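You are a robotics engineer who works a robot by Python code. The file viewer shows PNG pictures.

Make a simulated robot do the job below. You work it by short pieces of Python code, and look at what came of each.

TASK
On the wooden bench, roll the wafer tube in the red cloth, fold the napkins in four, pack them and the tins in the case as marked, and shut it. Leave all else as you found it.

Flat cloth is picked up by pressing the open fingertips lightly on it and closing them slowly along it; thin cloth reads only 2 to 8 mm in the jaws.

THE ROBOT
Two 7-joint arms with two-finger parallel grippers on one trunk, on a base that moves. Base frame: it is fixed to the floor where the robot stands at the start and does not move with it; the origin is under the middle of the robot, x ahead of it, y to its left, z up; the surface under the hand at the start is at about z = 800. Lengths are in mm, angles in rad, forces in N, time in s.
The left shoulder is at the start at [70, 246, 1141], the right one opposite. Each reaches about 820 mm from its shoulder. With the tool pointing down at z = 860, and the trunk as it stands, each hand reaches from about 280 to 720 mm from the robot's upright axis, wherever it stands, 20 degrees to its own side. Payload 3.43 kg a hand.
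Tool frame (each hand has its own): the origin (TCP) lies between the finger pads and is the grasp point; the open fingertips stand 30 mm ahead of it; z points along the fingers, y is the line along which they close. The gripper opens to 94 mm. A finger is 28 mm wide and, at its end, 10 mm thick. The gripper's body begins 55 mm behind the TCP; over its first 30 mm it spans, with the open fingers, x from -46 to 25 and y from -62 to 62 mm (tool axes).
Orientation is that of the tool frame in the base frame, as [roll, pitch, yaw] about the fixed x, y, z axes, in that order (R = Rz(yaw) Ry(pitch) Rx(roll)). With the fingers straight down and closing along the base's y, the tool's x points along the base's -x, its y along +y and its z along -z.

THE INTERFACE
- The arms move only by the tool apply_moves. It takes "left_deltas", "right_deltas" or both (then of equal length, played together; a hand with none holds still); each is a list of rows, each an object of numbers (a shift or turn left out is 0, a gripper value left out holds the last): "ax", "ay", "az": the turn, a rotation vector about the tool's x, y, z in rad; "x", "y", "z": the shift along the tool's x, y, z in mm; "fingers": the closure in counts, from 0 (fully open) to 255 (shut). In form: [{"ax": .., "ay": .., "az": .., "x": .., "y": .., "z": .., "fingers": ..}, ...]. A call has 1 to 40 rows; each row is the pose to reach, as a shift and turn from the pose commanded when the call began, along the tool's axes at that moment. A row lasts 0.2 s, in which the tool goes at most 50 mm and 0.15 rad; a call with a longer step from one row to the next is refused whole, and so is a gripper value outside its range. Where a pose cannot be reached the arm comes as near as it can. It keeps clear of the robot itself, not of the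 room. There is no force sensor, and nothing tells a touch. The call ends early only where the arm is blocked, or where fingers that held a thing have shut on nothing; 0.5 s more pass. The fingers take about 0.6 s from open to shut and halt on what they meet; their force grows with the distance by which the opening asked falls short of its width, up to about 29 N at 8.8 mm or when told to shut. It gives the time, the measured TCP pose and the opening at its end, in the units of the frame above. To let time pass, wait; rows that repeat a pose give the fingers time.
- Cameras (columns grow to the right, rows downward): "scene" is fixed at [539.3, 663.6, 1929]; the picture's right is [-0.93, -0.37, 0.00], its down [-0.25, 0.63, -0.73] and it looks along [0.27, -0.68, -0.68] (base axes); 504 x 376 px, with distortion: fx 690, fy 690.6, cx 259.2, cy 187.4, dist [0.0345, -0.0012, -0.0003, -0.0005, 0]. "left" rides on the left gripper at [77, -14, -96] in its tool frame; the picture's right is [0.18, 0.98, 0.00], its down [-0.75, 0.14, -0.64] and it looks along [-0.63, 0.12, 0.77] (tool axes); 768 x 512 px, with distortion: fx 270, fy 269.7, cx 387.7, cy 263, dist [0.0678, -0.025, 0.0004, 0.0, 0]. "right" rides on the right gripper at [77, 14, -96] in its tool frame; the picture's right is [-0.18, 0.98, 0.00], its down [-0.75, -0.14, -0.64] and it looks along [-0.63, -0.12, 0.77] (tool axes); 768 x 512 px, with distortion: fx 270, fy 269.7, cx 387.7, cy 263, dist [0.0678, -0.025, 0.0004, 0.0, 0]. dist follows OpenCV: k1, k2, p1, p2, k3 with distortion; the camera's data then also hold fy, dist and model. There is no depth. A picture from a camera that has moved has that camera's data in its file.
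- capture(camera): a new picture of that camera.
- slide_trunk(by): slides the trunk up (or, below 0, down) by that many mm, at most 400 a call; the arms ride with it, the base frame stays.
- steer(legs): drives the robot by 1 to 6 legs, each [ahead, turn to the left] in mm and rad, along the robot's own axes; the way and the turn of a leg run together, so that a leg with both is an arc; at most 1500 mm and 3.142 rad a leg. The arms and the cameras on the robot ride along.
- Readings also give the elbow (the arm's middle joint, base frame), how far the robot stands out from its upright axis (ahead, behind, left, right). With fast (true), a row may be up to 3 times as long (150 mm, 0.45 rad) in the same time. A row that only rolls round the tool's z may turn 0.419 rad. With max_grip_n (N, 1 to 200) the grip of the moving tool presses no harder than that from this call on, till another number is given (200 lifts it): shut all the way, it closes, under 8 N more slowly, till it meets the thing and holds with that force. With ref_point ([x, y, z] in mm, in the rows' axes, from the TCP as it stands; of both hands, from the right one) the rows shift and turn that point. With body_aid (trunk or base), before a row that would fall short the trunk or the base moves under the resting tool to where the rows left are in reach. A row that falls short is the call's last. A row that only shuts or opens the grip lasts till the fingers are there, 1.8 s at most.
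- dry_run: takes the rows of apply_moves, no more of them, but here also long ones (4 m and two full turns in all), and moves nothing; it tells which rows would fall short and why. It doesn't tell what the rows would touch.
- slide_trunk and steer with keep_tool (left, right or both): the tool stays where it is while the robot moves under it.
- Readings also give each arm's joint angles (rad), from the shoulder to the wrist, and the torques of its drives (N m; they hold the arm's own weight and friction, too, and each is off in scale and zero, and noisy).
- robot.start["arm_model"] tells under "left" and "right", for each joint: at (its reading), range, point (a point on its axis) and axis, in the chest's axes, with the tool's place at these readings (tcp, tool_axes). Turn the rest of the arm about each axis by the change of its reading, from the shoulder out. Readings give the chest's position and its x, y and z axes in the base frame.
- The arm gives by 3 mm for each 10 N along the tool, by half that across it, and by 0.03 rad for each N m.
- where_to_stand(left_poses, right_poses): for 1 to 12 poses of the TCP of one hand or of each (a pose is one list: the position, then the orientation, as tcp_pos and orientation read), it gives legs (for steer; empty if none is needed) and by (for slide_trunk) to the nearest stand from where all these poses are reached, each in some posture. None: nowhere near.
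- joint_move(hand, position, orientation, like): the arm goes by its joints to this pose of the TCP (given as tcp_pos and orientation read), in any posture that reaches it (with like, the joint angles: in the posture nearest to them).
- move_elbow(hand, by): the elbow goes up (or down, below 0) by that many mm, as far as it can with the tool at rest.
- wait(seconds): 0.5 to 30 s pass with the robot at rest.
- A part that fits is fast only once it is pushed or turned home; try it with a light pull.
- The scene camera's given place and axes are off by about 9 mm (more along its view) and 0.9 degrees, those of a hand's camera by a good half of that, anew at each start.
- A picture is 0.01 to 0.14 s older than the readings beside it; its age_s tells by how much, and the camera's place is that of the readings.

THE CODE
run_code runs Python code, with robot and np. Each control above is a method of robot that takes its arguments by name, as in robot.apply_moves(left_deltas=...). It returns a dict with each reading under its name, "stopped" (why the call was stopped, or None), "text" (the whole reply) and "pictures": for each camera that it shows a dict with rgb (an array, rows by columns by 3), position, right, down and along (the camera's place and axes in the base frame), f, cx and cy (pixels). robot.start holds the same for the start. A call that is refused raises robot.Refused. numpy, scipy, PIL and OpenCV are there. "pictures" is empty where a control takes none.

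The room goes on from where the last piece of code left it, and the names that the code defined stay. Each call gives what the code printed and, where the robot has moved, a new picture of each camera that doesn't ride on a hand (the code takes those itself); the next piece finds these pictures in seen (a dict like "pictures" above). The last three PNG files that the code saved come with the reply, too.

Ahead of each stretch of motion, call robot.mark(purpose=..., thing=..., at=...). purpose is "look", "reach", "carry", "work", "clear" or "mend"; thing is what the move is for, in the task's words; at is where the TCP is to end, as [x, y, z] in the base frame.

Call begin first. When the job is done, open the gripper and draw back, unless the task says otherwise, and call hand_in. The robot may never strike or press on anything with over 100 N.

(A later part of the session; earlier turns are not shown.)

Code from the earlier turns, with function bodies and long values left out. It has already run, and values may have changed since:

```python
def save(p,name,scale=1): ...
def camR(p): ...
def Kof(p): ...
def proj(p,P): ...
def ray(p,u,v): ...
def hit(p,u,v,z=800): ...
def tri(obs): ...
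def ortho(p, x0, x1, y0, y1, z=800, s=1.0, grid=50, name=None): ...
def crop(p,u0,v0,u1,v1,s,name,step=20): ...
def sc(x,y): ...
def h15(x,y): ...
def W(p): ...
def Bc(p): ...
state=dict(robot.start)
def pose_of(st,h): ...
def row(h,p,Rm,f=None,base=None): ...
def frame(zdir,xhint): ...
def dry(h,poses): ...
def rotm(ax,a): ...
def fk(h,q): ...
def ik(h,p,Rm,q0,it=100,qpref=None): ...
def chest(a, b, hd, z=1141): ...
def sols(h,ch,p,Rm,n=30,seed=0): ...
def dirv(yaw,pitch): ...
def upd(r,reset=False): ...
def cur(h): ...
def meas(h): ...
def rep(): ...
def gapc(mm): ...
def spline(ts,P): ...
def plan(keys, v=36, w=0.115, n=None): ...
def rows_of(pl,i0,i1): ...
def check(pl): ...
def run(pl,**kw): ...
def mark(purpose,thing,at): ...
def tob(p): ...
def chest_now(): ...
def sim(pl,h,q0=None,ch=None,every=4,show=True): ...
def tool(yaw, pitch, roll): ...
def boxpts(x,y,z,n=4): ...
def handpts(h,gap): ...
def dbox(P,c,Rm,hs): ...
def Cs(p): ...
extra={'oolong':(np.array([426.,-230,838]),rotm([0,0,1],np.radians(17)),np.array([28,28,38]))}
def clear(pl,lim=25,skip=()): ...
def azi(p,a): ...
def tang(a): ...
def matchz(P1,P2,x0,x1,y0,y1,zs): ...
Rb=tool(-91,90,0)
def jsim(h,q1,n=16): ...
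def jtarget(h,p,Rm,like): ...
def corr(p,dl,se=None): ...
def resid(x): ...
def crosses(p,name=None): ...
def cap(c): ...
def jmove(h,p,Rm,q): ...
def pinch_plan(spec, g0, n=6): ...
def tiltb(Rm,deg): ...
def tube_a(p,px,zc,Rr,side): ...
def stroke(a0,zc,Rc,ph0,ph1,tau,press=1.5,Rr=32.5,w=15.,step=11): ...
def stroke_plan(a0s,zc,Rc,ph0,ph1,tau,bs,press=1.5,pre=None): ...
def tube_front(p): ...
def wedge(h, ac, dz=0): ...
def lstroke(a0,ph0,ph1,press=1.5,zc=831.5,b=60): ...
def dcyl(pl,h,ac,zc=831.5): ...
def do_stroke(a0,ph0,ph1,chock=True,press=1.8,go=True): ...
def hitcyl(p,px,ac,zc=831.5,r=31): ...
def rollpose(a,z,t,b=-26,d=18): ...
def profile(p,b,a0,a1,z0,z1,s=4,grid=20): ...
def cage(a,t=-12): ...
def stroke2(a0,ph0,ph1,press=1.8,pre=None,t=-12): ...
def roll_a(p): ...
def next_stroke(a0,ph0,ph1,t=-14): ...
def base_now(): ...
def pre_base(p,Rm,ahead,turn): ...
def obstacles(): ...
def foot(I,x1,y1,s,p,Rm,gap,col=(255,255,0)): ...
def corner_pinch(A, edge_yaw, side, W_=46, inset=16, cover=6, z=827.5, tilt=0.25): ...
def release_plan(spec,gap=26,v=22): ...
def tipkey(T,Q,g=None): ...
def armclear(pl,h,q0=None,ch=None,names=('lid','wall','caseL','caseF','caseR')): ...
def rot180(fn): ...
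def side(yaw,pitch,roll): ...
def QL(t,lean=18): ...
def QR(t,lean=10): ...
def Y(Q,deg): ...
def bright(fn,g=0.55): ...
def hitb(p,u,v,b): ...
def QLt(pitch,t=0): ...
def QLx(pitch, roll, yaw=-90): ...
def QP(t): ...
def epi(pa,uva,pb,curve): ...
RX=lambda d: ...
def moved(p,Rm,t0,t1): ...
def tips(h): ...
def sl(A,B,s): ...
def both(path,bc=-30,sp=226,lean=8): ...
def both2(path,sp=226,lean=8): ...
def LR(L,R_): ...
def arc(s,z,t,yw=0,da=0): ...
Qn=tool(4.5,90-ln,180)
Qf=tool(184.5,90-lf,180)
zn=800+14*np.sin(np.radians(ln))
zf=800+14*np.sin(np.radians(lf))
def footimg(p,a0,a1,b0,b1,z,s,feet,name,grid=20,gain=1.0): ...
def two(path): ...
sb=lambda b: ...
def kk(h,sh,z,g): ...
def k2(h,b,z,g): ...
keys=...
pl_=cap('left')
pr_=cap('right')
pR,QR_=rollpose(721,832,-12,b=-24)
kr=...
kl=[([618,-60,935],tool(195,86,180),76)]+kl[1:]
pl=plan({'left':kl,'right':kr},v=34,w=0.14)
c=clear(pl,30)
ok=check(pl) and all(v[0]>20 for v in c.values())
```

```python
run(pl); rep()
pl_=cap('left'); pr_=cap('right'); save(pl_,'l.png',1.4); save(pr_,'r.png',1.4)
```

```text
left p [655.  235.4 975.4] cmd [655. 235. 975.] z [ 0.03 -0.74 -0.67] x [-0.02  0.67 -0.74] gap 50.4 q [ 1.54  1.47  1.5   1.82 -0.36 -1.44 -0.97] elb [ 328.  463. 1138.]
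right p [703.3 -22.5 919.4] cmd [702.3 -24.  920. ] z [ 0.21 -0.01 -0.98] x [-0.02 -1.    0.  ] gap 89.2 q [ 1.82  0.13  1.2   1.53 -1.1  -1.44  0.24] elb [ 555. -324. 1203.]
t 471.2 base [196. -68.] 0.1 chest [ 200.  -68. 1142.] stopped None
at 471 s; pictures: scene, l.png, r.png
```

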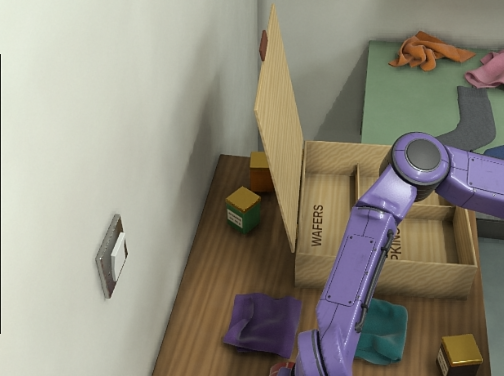

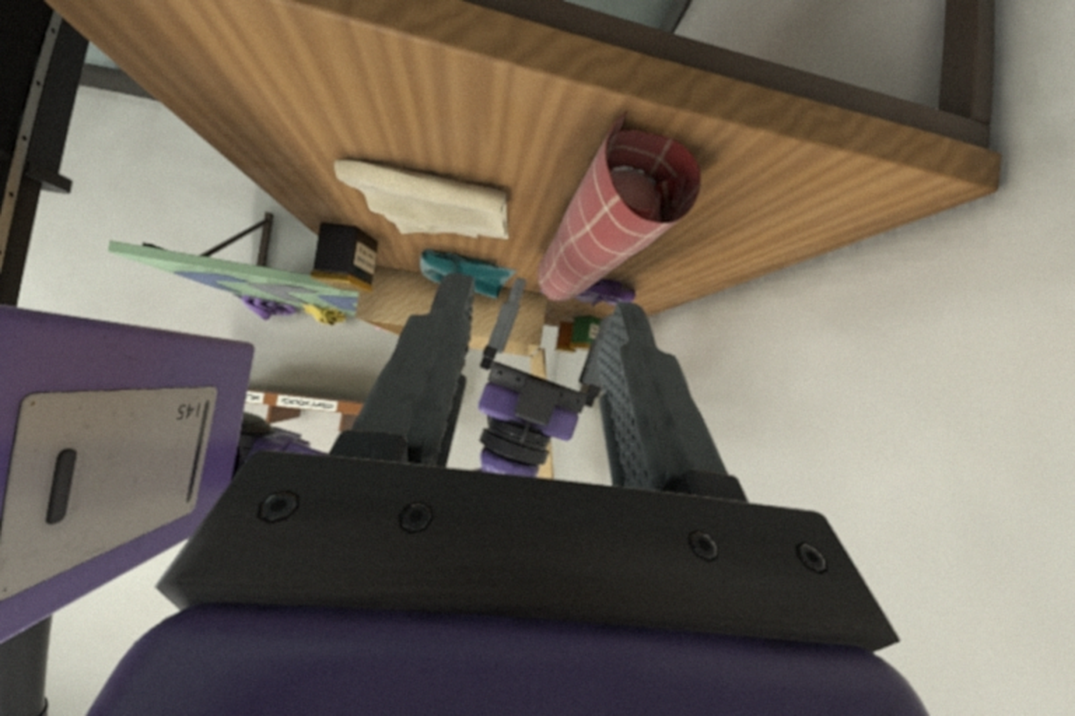

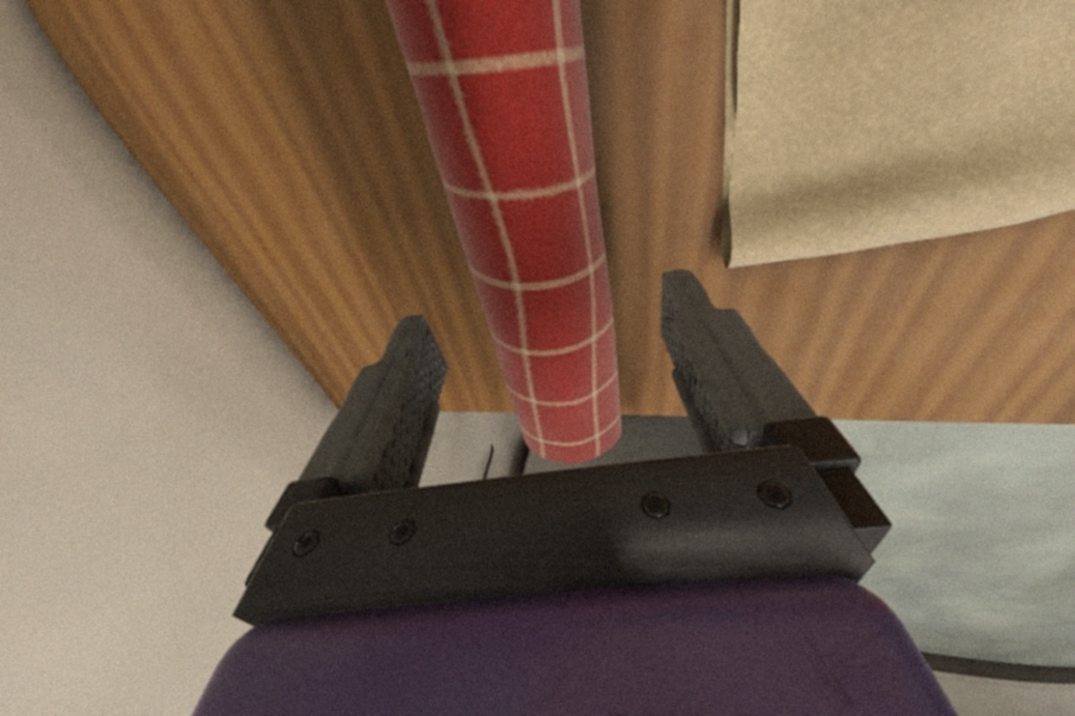

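```python
crop(pl_,400,65,520,175,8,'lc.png',10); bright('lc.png')
# silhouette tangents from the right camera
def tang(p,uv,side,zc=832,Rr=31.5):
    r_=ray(p,*uv); o=p['position']; dv=np.array([r_[0],r_[2]]); n_=np.linalg.norm(dv); dv/=n_
    t=((zc-o[2])/dv[1]); a=o[0]+t*dv[0]; 
    return round(a+side*Rr/abs(dv[1]),1), round(o[1]+r_[1]*t/n_)
for uv in [(277,0),(300,70),(320,135),(338,200),(358,270)]: print('far',tang(pr_,uv,-1))
for uv in [(415,0),(420,70),(426,135),(434,200),(441,270)]: print('near',tang(pr_,uv,+1))
```

```text
far (np.float64(723.7), -125)
far (np.float64(724.1), -96)
far (np.float64(725.5), -61)
far (np.float64(729.0), -13)
far (np.float64(733.6), 63)
near (np.float64(721.2), -111)
near (np.float64(722.1), -84)
near (np.float64(722.3), -51)
near (np.float64(721.2), -5)
near (np.float64(721.3), 65)
at 471 s; pictures: lc.png
```

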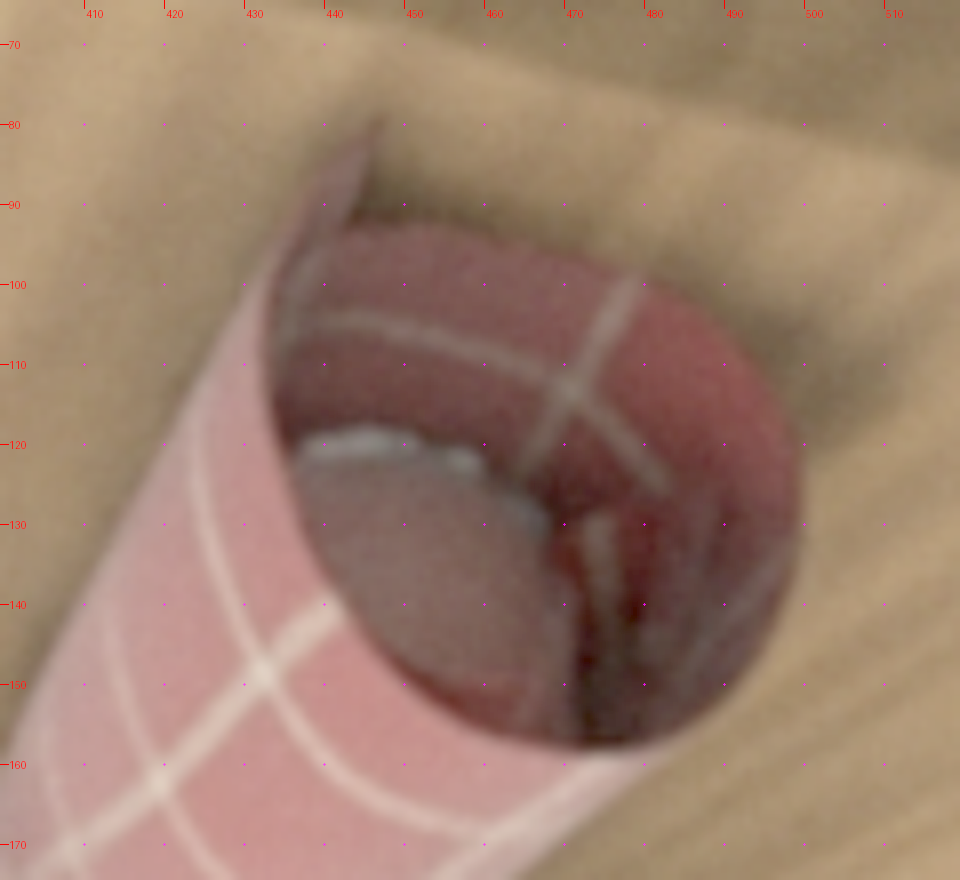

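```python
pR,QR_=rollpose(723,832,-12,b=-26)
pl=plan({'right':[(pR-QR_[:,2]*22,QR_,90),(pR,QR_,90)]},v=[24,12])
c=clear(pl,20,skip=('roll',))
mark('reach','wafer tube in the red cloth',pR)
if check(pl): run(pl)
rep()
mark('work','wafer tube in the red cloth',pR)
p,Q=cur('right')
pl={'right':[(p,Q,gapc(78)),(p,Q,gapc(68)),(p,Q,gapc(60)),(p,Q,gapc(50)),(p,Q,255.),(p,Q,255.)]}
run(pl,max_grip_n=14); rep()
pl_=cap('left'); pr_=cap('right'); crop(pl_,330,60,540,260,4.5,'lc.png'); save(pr_,'r.png',1.4)
```

```text
clear {('right', 'fing', 'bench'): (8.8, 4)}
5 rows: every row is in reach
left p [655.2 235.6 975.2] cmd [655. 235. 975.] z [ 0.03 -0.74 -0.67] x [-0.02  0.67 -0.74] gap 50.4 q [ 1.54  1.47  1.5   1.82 -0.37 -1.44 -0.97] elb [ 328.  463. 1138.]
right p [720.2 -24.8 849.2] cmd [719.3 -26.  849.6] z [ 0.21 -0.01 -0.98] x [-0.02 -1.    0.  ] gap 89.2 q [ 1.68  0.09  1.13  1.41 -1.24 -1.32  0.18] elb [ 561. -311. 1161.]
t 472.8 base [196. -68.] 0.1 chest [ 200.  -68. 1142.] stopped None
left p [655.2 235.5 975.3] cmd [655. 235. 975.] z [ 0.03 -0.74 -0.67] x [-0.02  0.67 -0.74] gap 50.4 q [ 1.54  1.47  1.5   1.82 -0.37 -1.44 -0.97] elb [ 328.  463. 1138.]
right p [720.3 -25.  849.5] cmd [719.3 -26.  849.6] z [ 0.21 -0.01 -0.98] x [-0.02 -1.    0.  ] gap 62.7 q [ 1.68  0.08  1.13  1.41 -1.24 -1.32  0.18] elb [ 561. -311. 1162.]
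t 475.1 base [196. -68.] 0.1 chest [ 200.  -68. 1142.] stopped None
at 475 s; pictures: scene, lc.png, r.png
```

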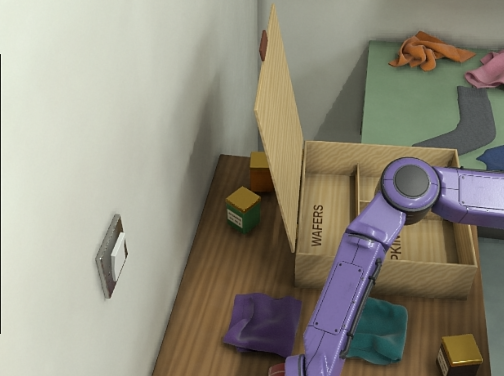

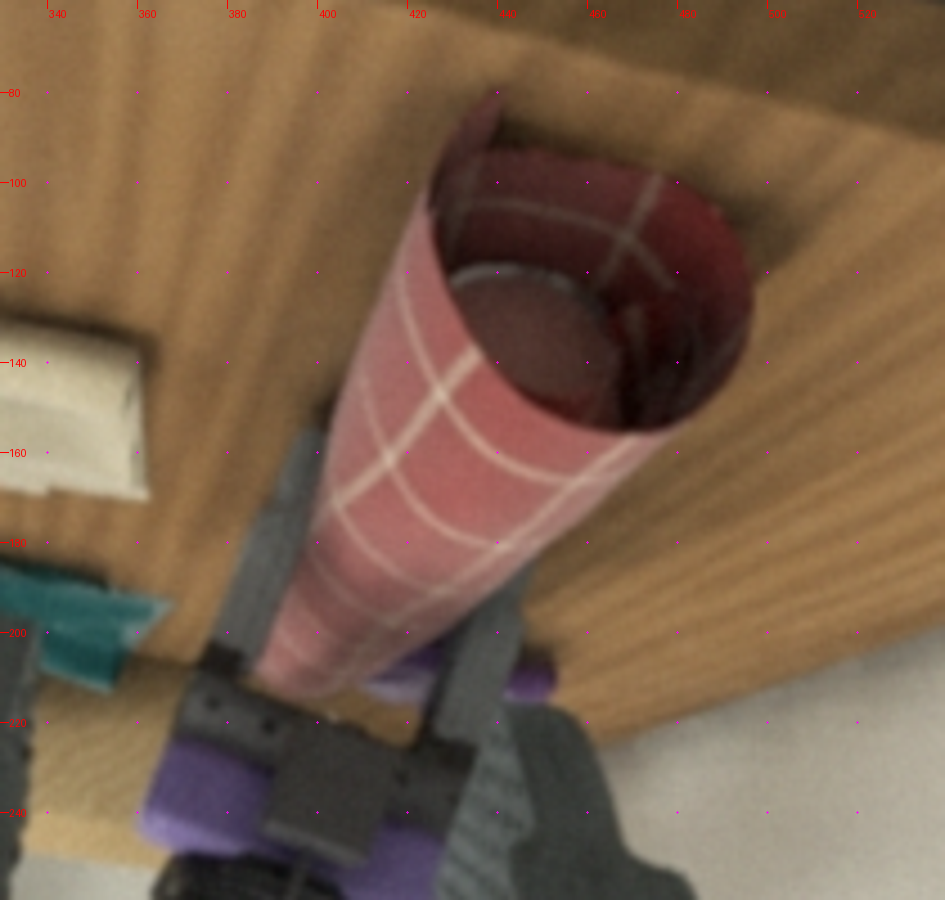

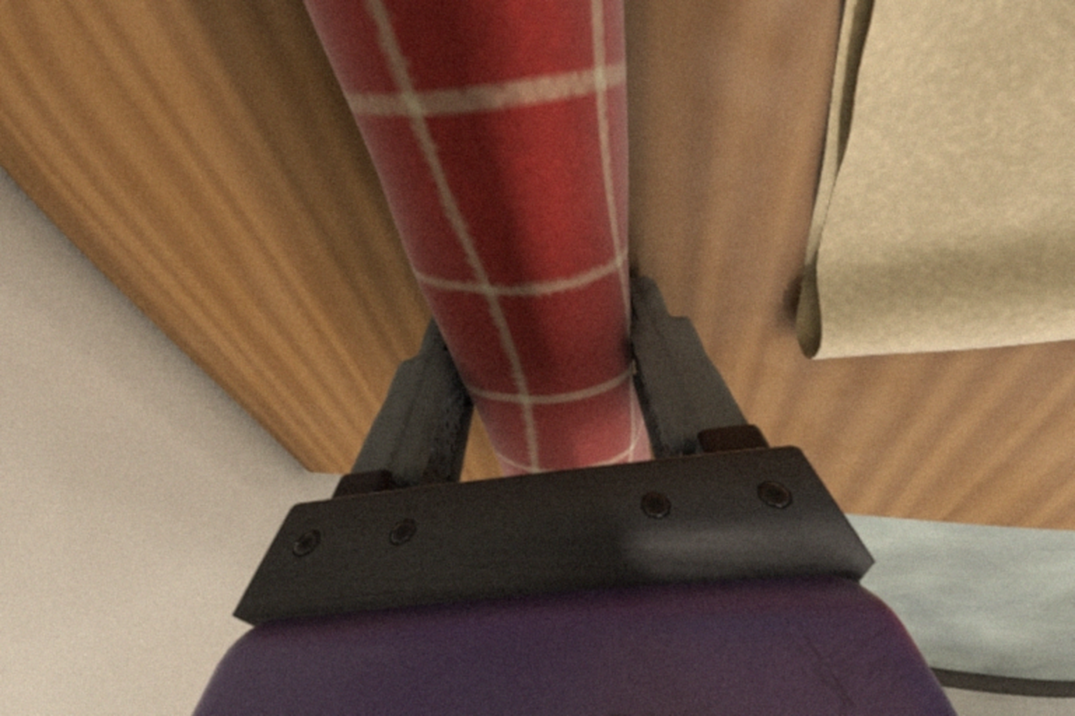

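```python
p1,Q1=rollpose(712,900,-12,b=-36)
pl=plan({'right':[(pR+[0,0,14],QR_,None),(p1,Q1,None)]},v=[8,20])
mark('carry','wafer tube in the red cloth',[680,-562,860])
if check(pl): run(pl)
rep()
pl_=cap('left'); pr_=cap('right'); crop(pl_,330,90,540,290,4.5,'lc.png'); save(pr_,'r.png',1.4)
```

```text
5 rows: every row is in reach
left p [655.3 235.4 975.3] cmd [655. 235. 975.] z [ 0.03 -0.74 -0.67] x [-0.02  0.67 -0.74] gap 50.4 q [ 1.54  1.47  1.5   1.82 -0.36 -1.44 -0.97] elb [ 328.  463. 1137.]
right p [709.  -35.  917.3] cmd [708.3 -36.  917.6] z [ 0.21 -0.01 -0.98] x [-0.02 -1.    0.  ] gap 62.7 q [ 1.81  0.17  1.2   1.55 -1.12 -1.43  0.22] elb [ 555. -334. 1200.]
t 476.6 base [196. -68.] 0.1 chest [ 200.  -68. 1141.] stopped None
at 477 s; pictures: scene, lc.png, r.png
```

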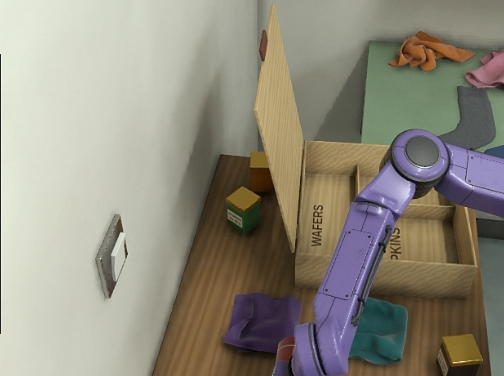

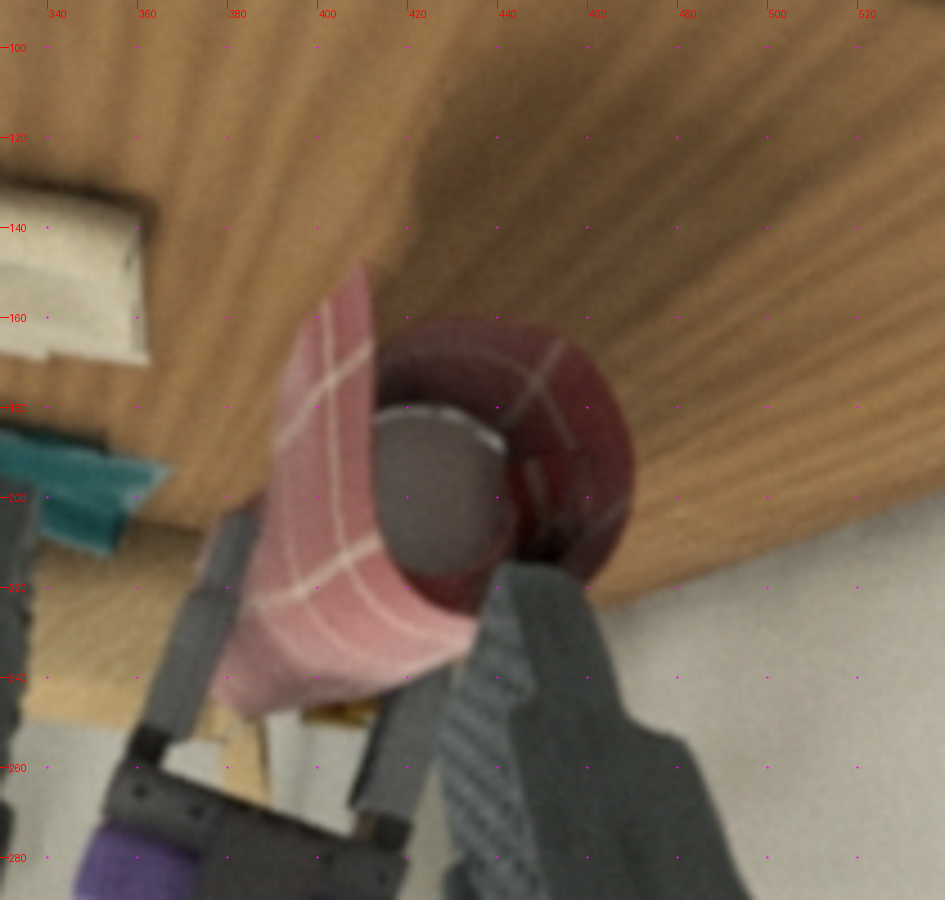

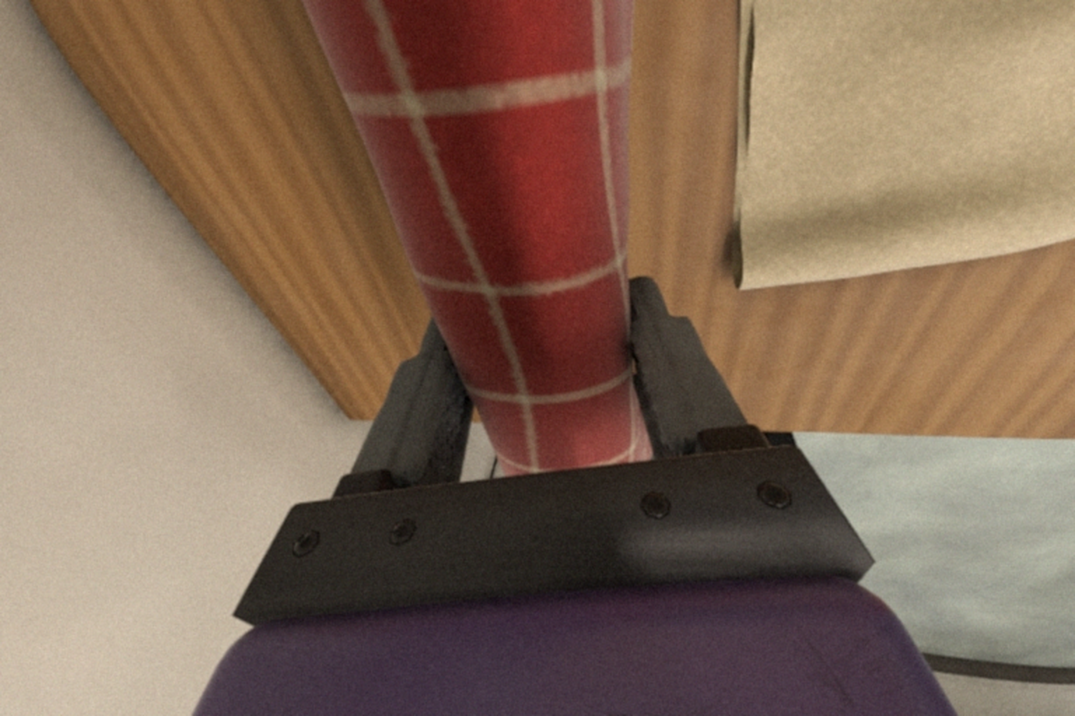

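```python
def rp(a,b,z,t=-12,yw=0):
    Q=Y(tiltb(Rb,t),yw); return (np.array([a,b,z])-Q[:,2]*18,Q,None)
pl=plan({'right':[rp(692,-130,968),rp(676,-300,985,yw=1),rp(678,-480,985,yw=3),rp(684,-566,966,yw=4)]},v=[32,40,38,26])
c=clear(pl,40,skip=('roll',)); armclear(pl,'right')
if check(pl) and all(v[0]>15 for v in c.values()): run(pl)
rep()
pr_=cap('right'); ps_=cap('scene'); save(pr_,'r.png',1.4); crop(ps_,270,120,490,320,4.5,'sc.png')
```

```text
clear {}
arm right {} q end [ 2.07  1.55  1.14  1.73 -1.05 -1.72 -0.91]
18 rows: every row is in reach
left p [655.2 235.2 975.3] cmd [655. 235. 975.] z [ 0.03 -0.74 -0.67] x [-0.02  0.67 -0.74] gap 50.4 q [ 1.54  1.47  1.5   1.82 -0.36 -1.44 -0.97] elb [ 328.  463. 1138.]
right p [ 681.  -565.5  983.3] cmd [ 680.3 -566.3  983.6] z [ 0.21  0.02 -0.98] x [ 0.05 -1.   -0.  ] gap 62.7 q [ 2.15  1.54  1.05  1.73 -1.04 -1.71 -0.91] elb [ 308. -603. 1149.]
t 480.9 base [196. -68.] 0.1 chest [ 200.  -68. 1142.] stopped None
at 481 s; pictures: scene, r.png, sc.png
```

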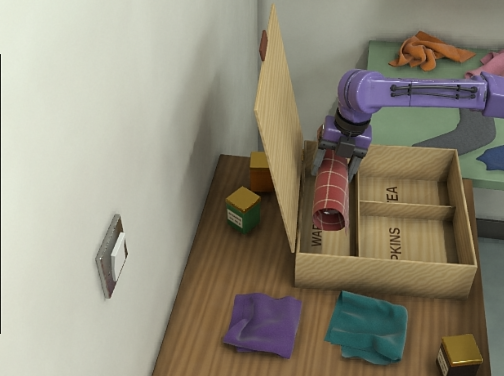

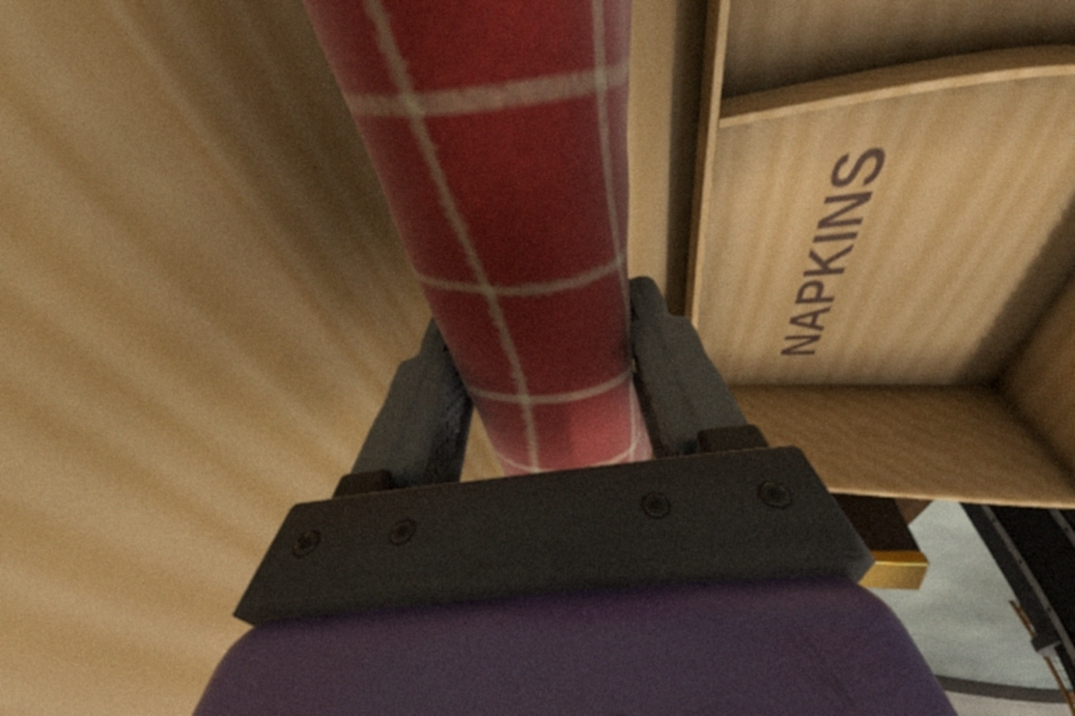

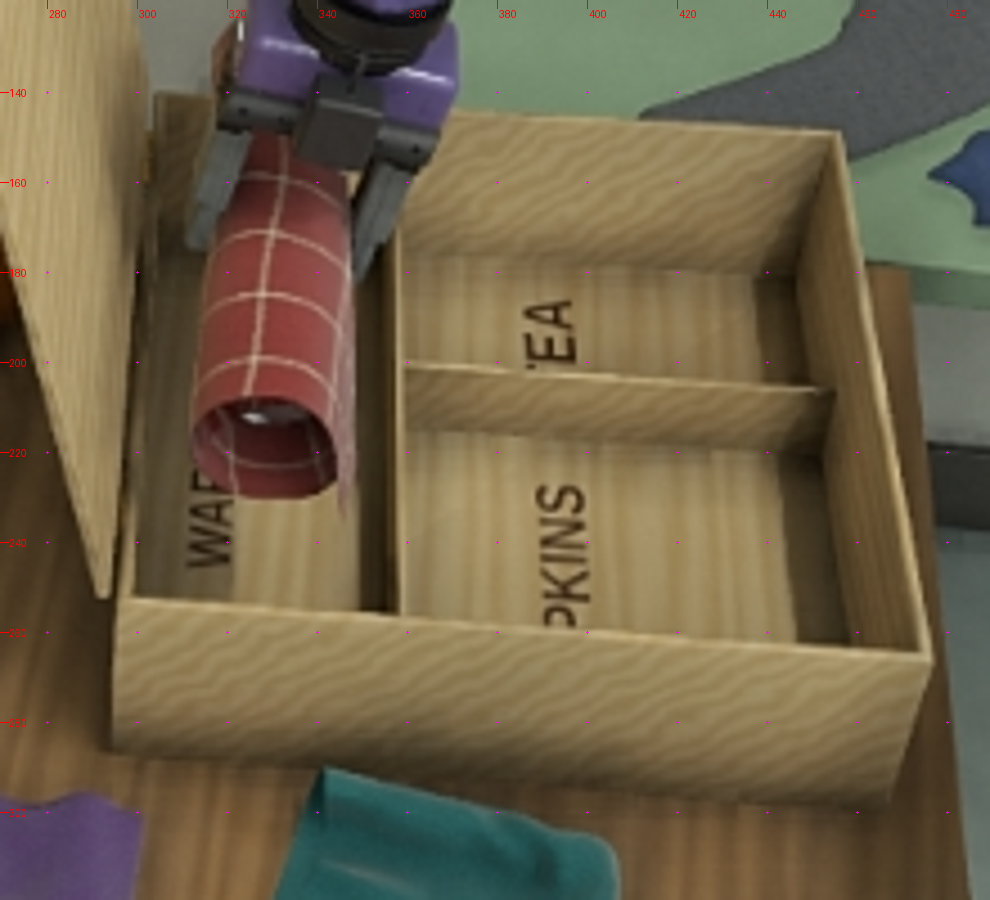

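```python
f=lambda x,y:(x/1.4,y/1.4)
for n,uv,z in [('div top far side',(712,5),848),('div top near side',(729,5),848),('div top far',(688,315),848),('div top near',(698,315),848),
               ('cross div top @div',(722,122),848),('cross div top',(900,83),848),('cross div top',(1070,72),848),
               ('left wall floor',(735,386),807),('left wall floor corner',(995,386),807),('left rim in',(835,490),903),('left rim in',(1070,503),903)]:
    print(n,hit(pr_,*f(*uv),z).round())
# scene: correct by the held roll
p,Q=meas('right'); print('scene tip proj',proj(ps_,p+Q@np.array([0,31+5,30])),proj(ps_,p+Q@np.array([0,-36,30])))
for n,uv,z in [('rim far-left in',(299,252),903),('rim near-left in',(474,264),903),('rim far-right',(304,140),903),('rim near-right',(455,149),903),('div/cross',(358,201),848),('cross/near',(454,206),848),('tail corner',(345.5,235),925),('roll end top',(328,207),998),('roll end bot',(330,230),934)]:
    print(n,hit(ps_,*uv,z).round())
```

```text
div top far side [ 626. -646.  848.]
div top near side [ 620. -645.  848.]
div top far [ 617. -494.  848.]
div top near [ 611. -494.  848.]
cross div top @div [ 615. -604.  848.]
cross div top [ 548. -610.  848.]
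cross div top [ 487. -610.  848.]
left wall floor [ 564. -390.  807.]
left wall floor corner [ 392. -401.  807.]
left rim in [ 518. -388.  903.]
left rim in [ 401. -398.  903.]
scene tip proj [345.57 180.23] [312.53 172.9 ]
rim far-left in [ 731. -390.  903.]
rim near-left in [ 391. -410.  903.]
rim far-right [ 756. -742.  903.]
rim near-right [ 407. -759.  903.]
div/cross [ 618. -611.  848.]
cross/near [ 406. -626.  848.]
tail corner [ 643. -429.  925.]
roll end top [ 682. -428.  998.]
roll end bot [ 674. -429.  934.]
at 481 s; pictures: none, as the robot has not moved
```

```python
pl=plan({'right':[rp(688,-565,905,yw=4.3),rp(688,-565,862,yw=4.3),rp(682,-565,848,yw=4.3),rp(676,-565,839.5,yw=4.3)]},v=[24,18,8,6])
c=clear(pl,30,skip=('roll',))
mark('carry','wafer tube in the red cloth',pl['right'][-1][0])
if check(pl): run(pl)
rep()
pr_=cap('right'); ps_=cap('scene'); save(pr_,'r.png',1.4); crop(ps_,270,120,490,320,4.5,'sc.png')
```

```text
clear {('right', 'fing', 'bench'): (25.6, 9)}
10 rows: every row is in reach
left p [655.3 235.  975.3] cmd [655. 235. 975.] z [ 0.03 -0.74 -0.67] x [-0.02  0.67 -0.74] gap 50.4 q [ 1.54  1.47  1.5   1.82 -0.36 -1.44 -0.97] elb [ 328.  463. 1138.]
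right p [ 673.6 -564.8  856.9] cmd [ 672.3 -565.3  857.1] z [ 0.21  0.02 -0.98] x [ 0.05 -1.   -0.  ] gap 62.7 q [ 1.98  1.52  0.87  1.72 -1.27 -1.26 -1.06] elb [ 315. -602. 1140.]
t 483.3 base [196. -68.] 0.1 chest [ 200.  -68. 1142.] stopped None
at 483 s; pictures: scene, r.png, sc.png
```

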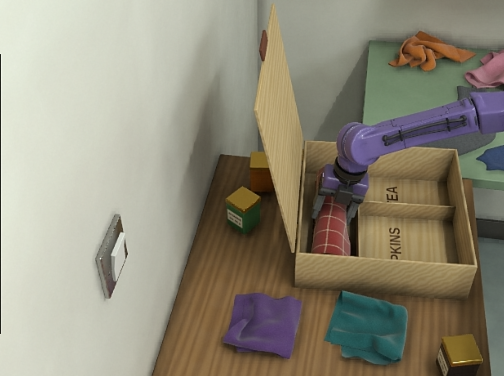

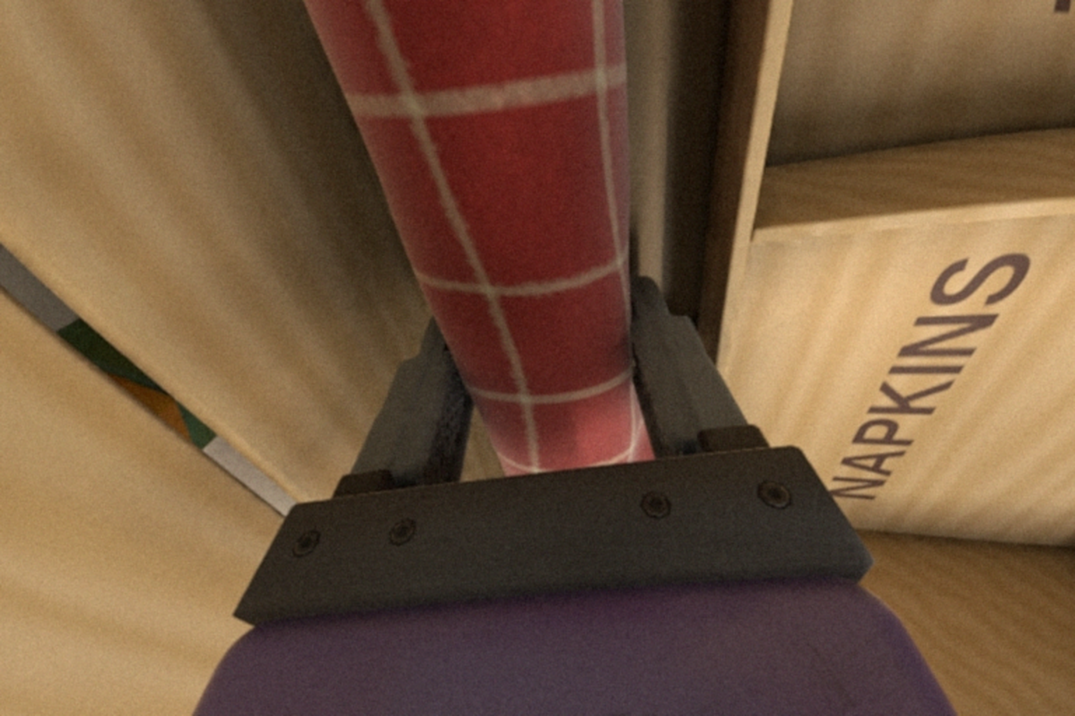

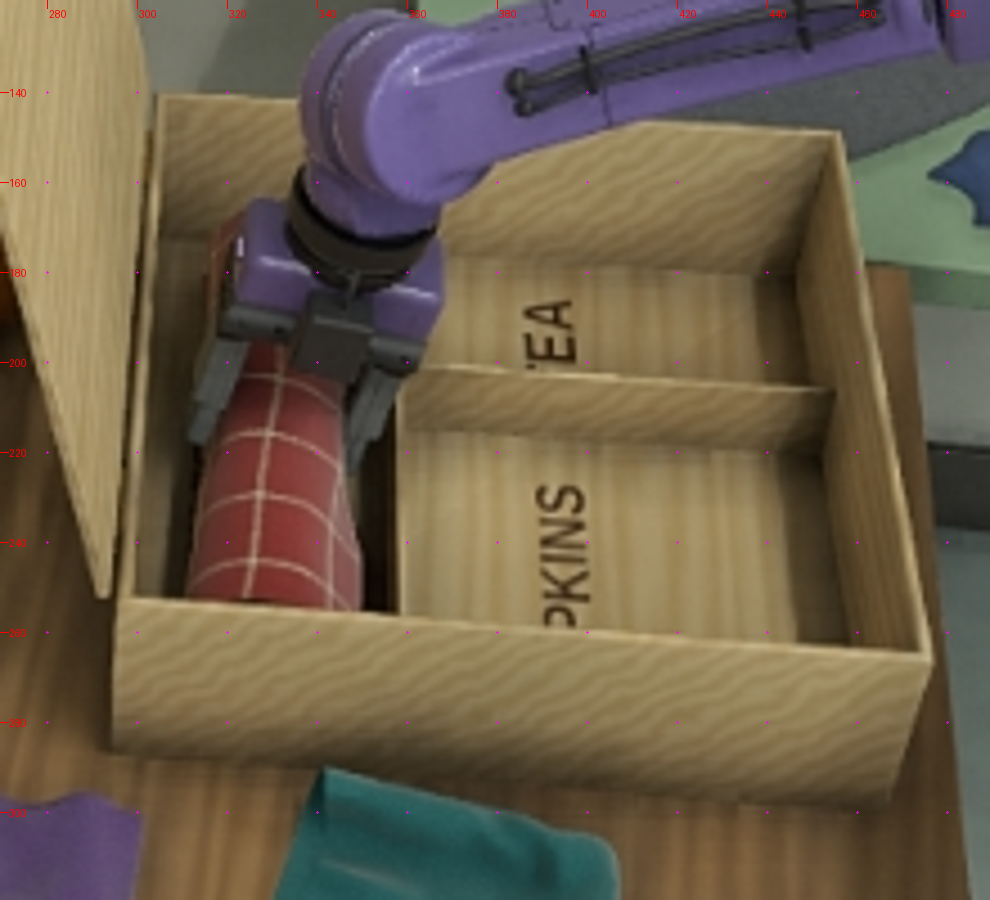

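```python
pl=plan({'right':[rp(675,-565,837,yw=4.3)]},v=3)
run(pl); rep()
pr2=cap('right'); crop(pr2,380,120,600,300,4,'rc.png'); bright('rc.png')
print(state['right_joint torques'] if 'right_joint torques' in state else list(state.keys()))
```

```text
left p [655.2 235.1 975.3] cmd [655. 235. 975.] z [ 0.03 -0.74 -0.67] x [-0.02  0.67 -0.74] gap 50.4 q [ 1.54  1.47  1.5   1.82 -0.36 -1.44 -0.97] elb [ 328.  463. 1138.]
right p [ 672.9 -564.8  855.6] cmd [ 671.3 -565.3  854.6] z [ 0.21  0.01 -0.98] x [ 0.05 -1.   -0.  ] gap 62.7 q [ 1.98  1.52  0.87  1.72 -1.27 -1.26 -1.06] elb [ 315. -602. 1140.]
t 483.8 base [196. -68.] 0.1 chest [ 200.  -68. 1142.] stopped None
[10.06, -3.92, 7.11, 0.69, -0.1, 0.04, 0.02]
at 484 s; pictures: scene, rc.png
```

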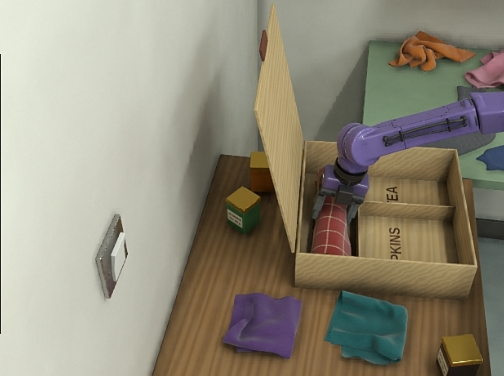

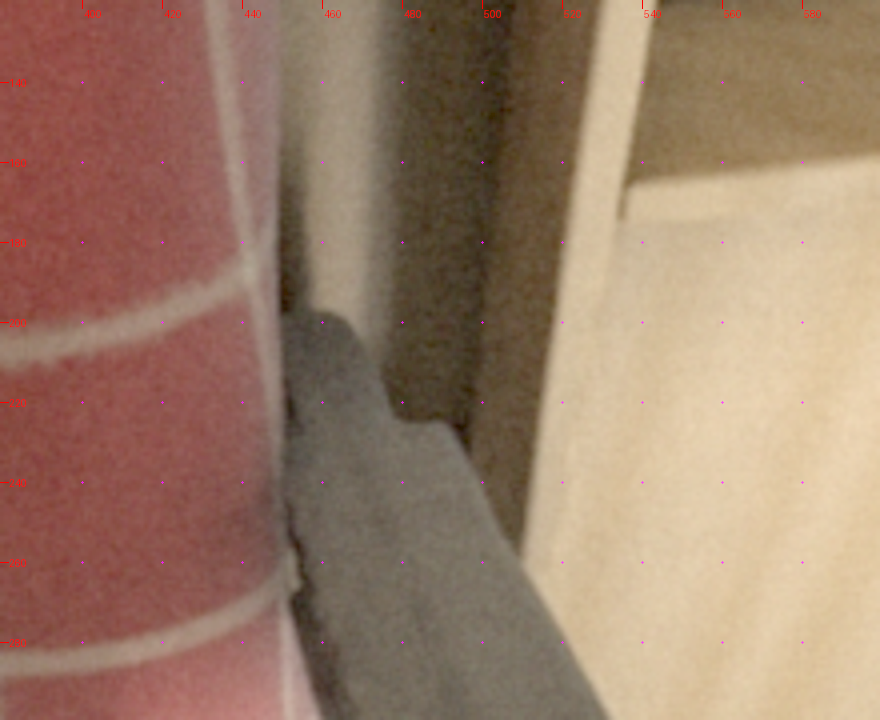

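```python
p,Q=cur('right'); fw=-Q[:,1] if Q[0,1]<0 else Q[:,1]
mark('clear','wafer tube in the red cloth',p-Q[:,2]*95)
pl={'right':[(p+fw*0.5+[0,0,0.6],Q,gapc(62)),(p+fw*1+[0,0,1],Q,gapc(68)),(p+fw*2+[0,0,1],Q,gapc(75)),(p+fw*2-Q[:,2]*10,Q,gapc(76)),(p+fw*2-Q[:,2]*32,Q,gapc(76)),(p+fw*2-Q[:,2]*62,Q,gapc(76)),(p+fw*2-Q[:,2]*95,Q,gapc(76))]}
if check(pl): run(pl)
rep()
del extra['roll']
pr_=cap('right'); ps_=cap('scene'); save(pr_,'r.png',1.4); crop(ps_,270,120,490,320,4.5,'sc.png')
footimg(ps_,480,900,-400,-150,812,2.4,[],'o1.png',50)
```

```text
7 rows: every row is in reach
left p [655.3 235.2 975.2] cmd [655. 235. 975.] z [ 0.02 -0.74 -0.67] x [-0.02  0.67 -0.74] gap 50.4 q [ 1.54  1.47  1.5   1.82 -0.36 -1.44 -0.97] elb [ 328.  463. 1138.]
right p [ 655.  -566.   947.8] cmd [ 653.5 -566.6  947.9] z [ 0.21  0.01 -0.98] x [ 0.05 -1.   -0.  ] gap 75.9 q [ 2.13  1.65  1.02  1.83 -1.14 -1.65 -0.93] elb [ 281. -605. 1130.]
t 485.9 base [196. -68.] 0.1 chest [ 200.  -68. 1142.] stopped None
at 486 s; pictures: scene, r.png, sc.png, o1.png
```

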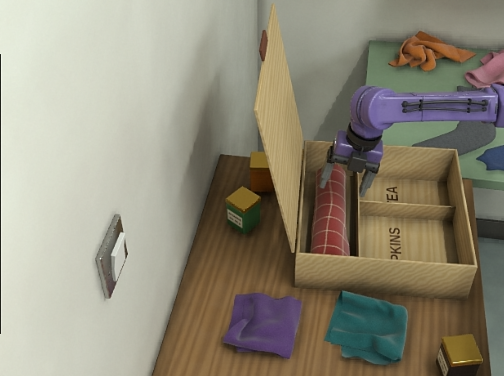

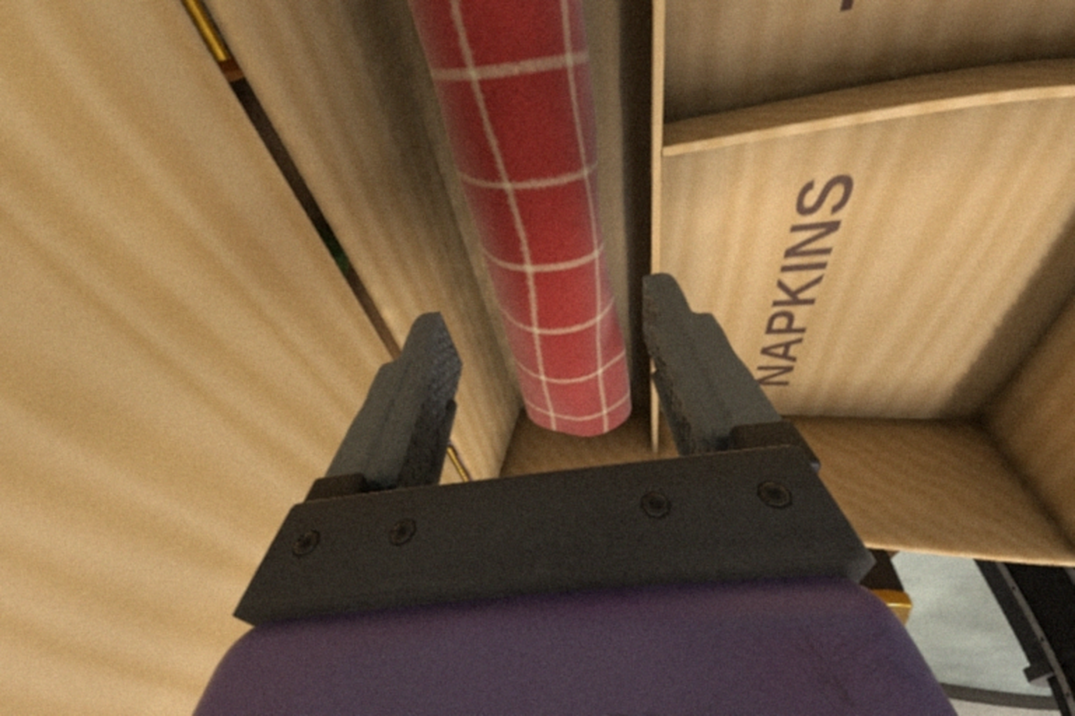

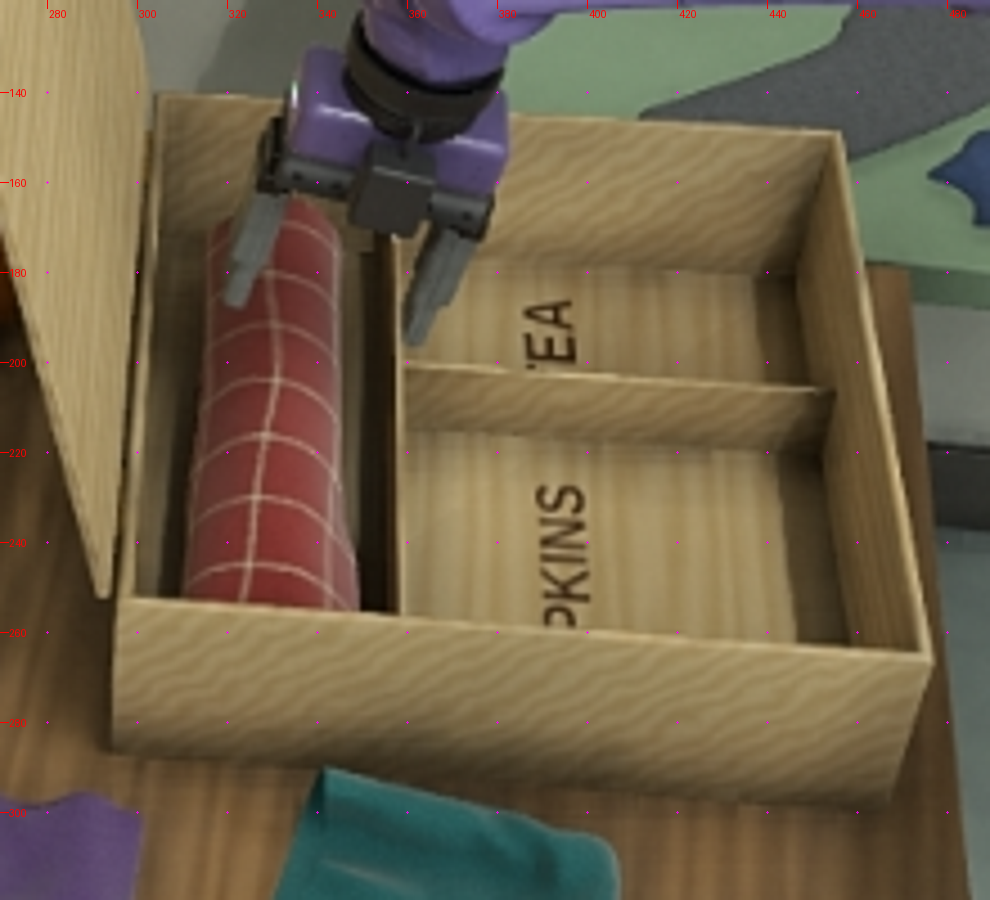

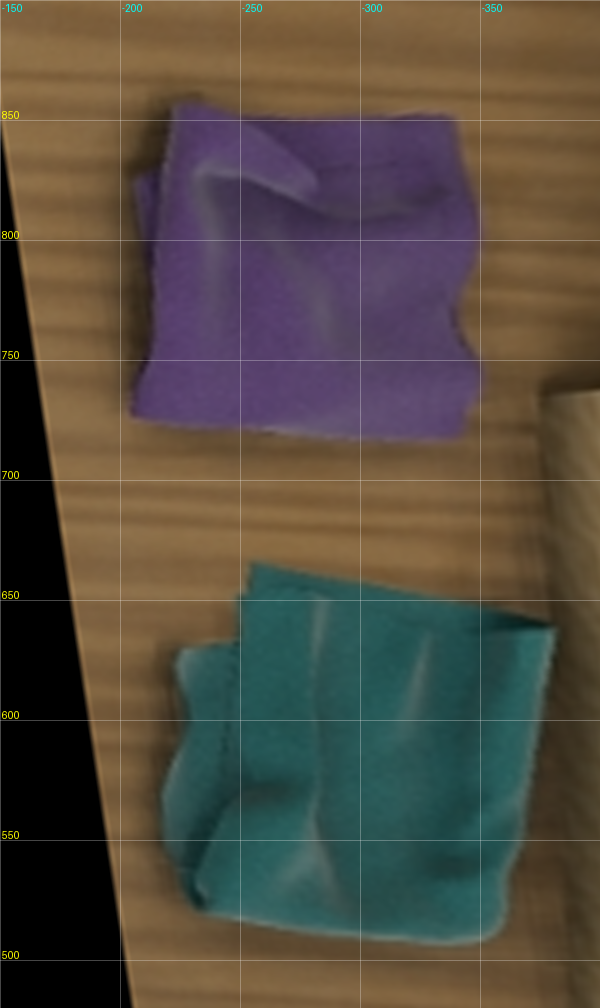

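```python
extra['rollc']=(np.array([678.,-562,838]),rotm([0,0,1],np.radians(3.4)),np.array([36,146,33]))
Qq=Y(QP(0),-3)
pl=plan({'right':[([622,-530,985],tool(48,84,180),66),([612,-430,995],tool(-10,88,180),58),([665,-315,965],tool(-62,90,180),52),([735,-276,885],Qq,50)]},v=36,w=0.145)
c=clear(pl,30); armclear(pl,'right'); sim(pl,'right')
mark('reach','purple napkin',[740,-276,830])
if check(pl) and all(v[0]>15 for v in c.values()): run(pl)
rep()
pr_=cap('right'); save(pr_,'r.png',1.4); footimg(pr_,660,900,-390,-160,806,4,[],'o1.png',20,gain=1.3)
```

```text
clear {('right', 'fing', 'purple'): (19.0, 23)}
arm right {'lid': (54, 23)} q end [ 1.85  0.72  1.01  1.64 -0.97 -1.41  2.85]
0 [ 650. -563.  952.] [ 2.13  1.65  1.03  1.84 -1.11 -1.7  -0.78] [ 282. -605. 1130.] 0.0 0.0
4 [ 626. -538.  981.] [ 2.15  1.66  1.1   1.9  -0.92 -1.93 -0.08] [ 280. -605. 1131.] 0.0 0.0
8 [ 616. -494.  991.] [ 2.13  1.63  1.14  2.02 -0.88 -1.99  0.66] [ 287. -605. 1137.] 0.0 0.0
12 [ 612. -430.  995.] [ 2.12  1.5   1.14  2.13 -0.85 -1.99  1.46] [ 319. -601. 1156.] 0.0 0.0
16 [ 633. -361.  984.] [ 2.09  1.25  1.1   2.1  -0.86 -1.83  2.08] [ 379. -581. 1188.] 0.0 0.0
20 [ 681. -303.  949.] [ 2.01  0.95  1.05  1.91 -0.91 -1.61  2.57] [ 449. -535. 1208.] 0.0 0.0
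23 [ 735. -276.  885.] [ 1.85  0.72  1.01  1.64 -0.97 -1.41  2.85] [ 500. -486. 1192.] 0.0 0.0
24 rows: every row is in reach
left p [655.  235.4 975.3] cmd [655. 235. 975.] z [ 0.03 -0.74 -0.67] x [-0.02  0.67 -0.74] gap 50.4 q [ 1.54  1.47  1.5   1.82 -0.37 -1.44 -0.97] elb [ 328.  463. 1138.]
right p [ 736.2 -274.7  885.3] cmd [ 735. -276.  885.] z [ 0. -0. -1.] x [ 0.05  1.   -0.  ] gap 49.7 q [ 1.86  0.71  1.    1.63 -0.96 -1.41  2.84] elb [ 502. -483. 1195.]
t 491.4 base [196. -68.] 0.1 chest [ 200.  -68. 1143.] stopped None
at 491 s; pictures: scene, r.png, o1.png
```

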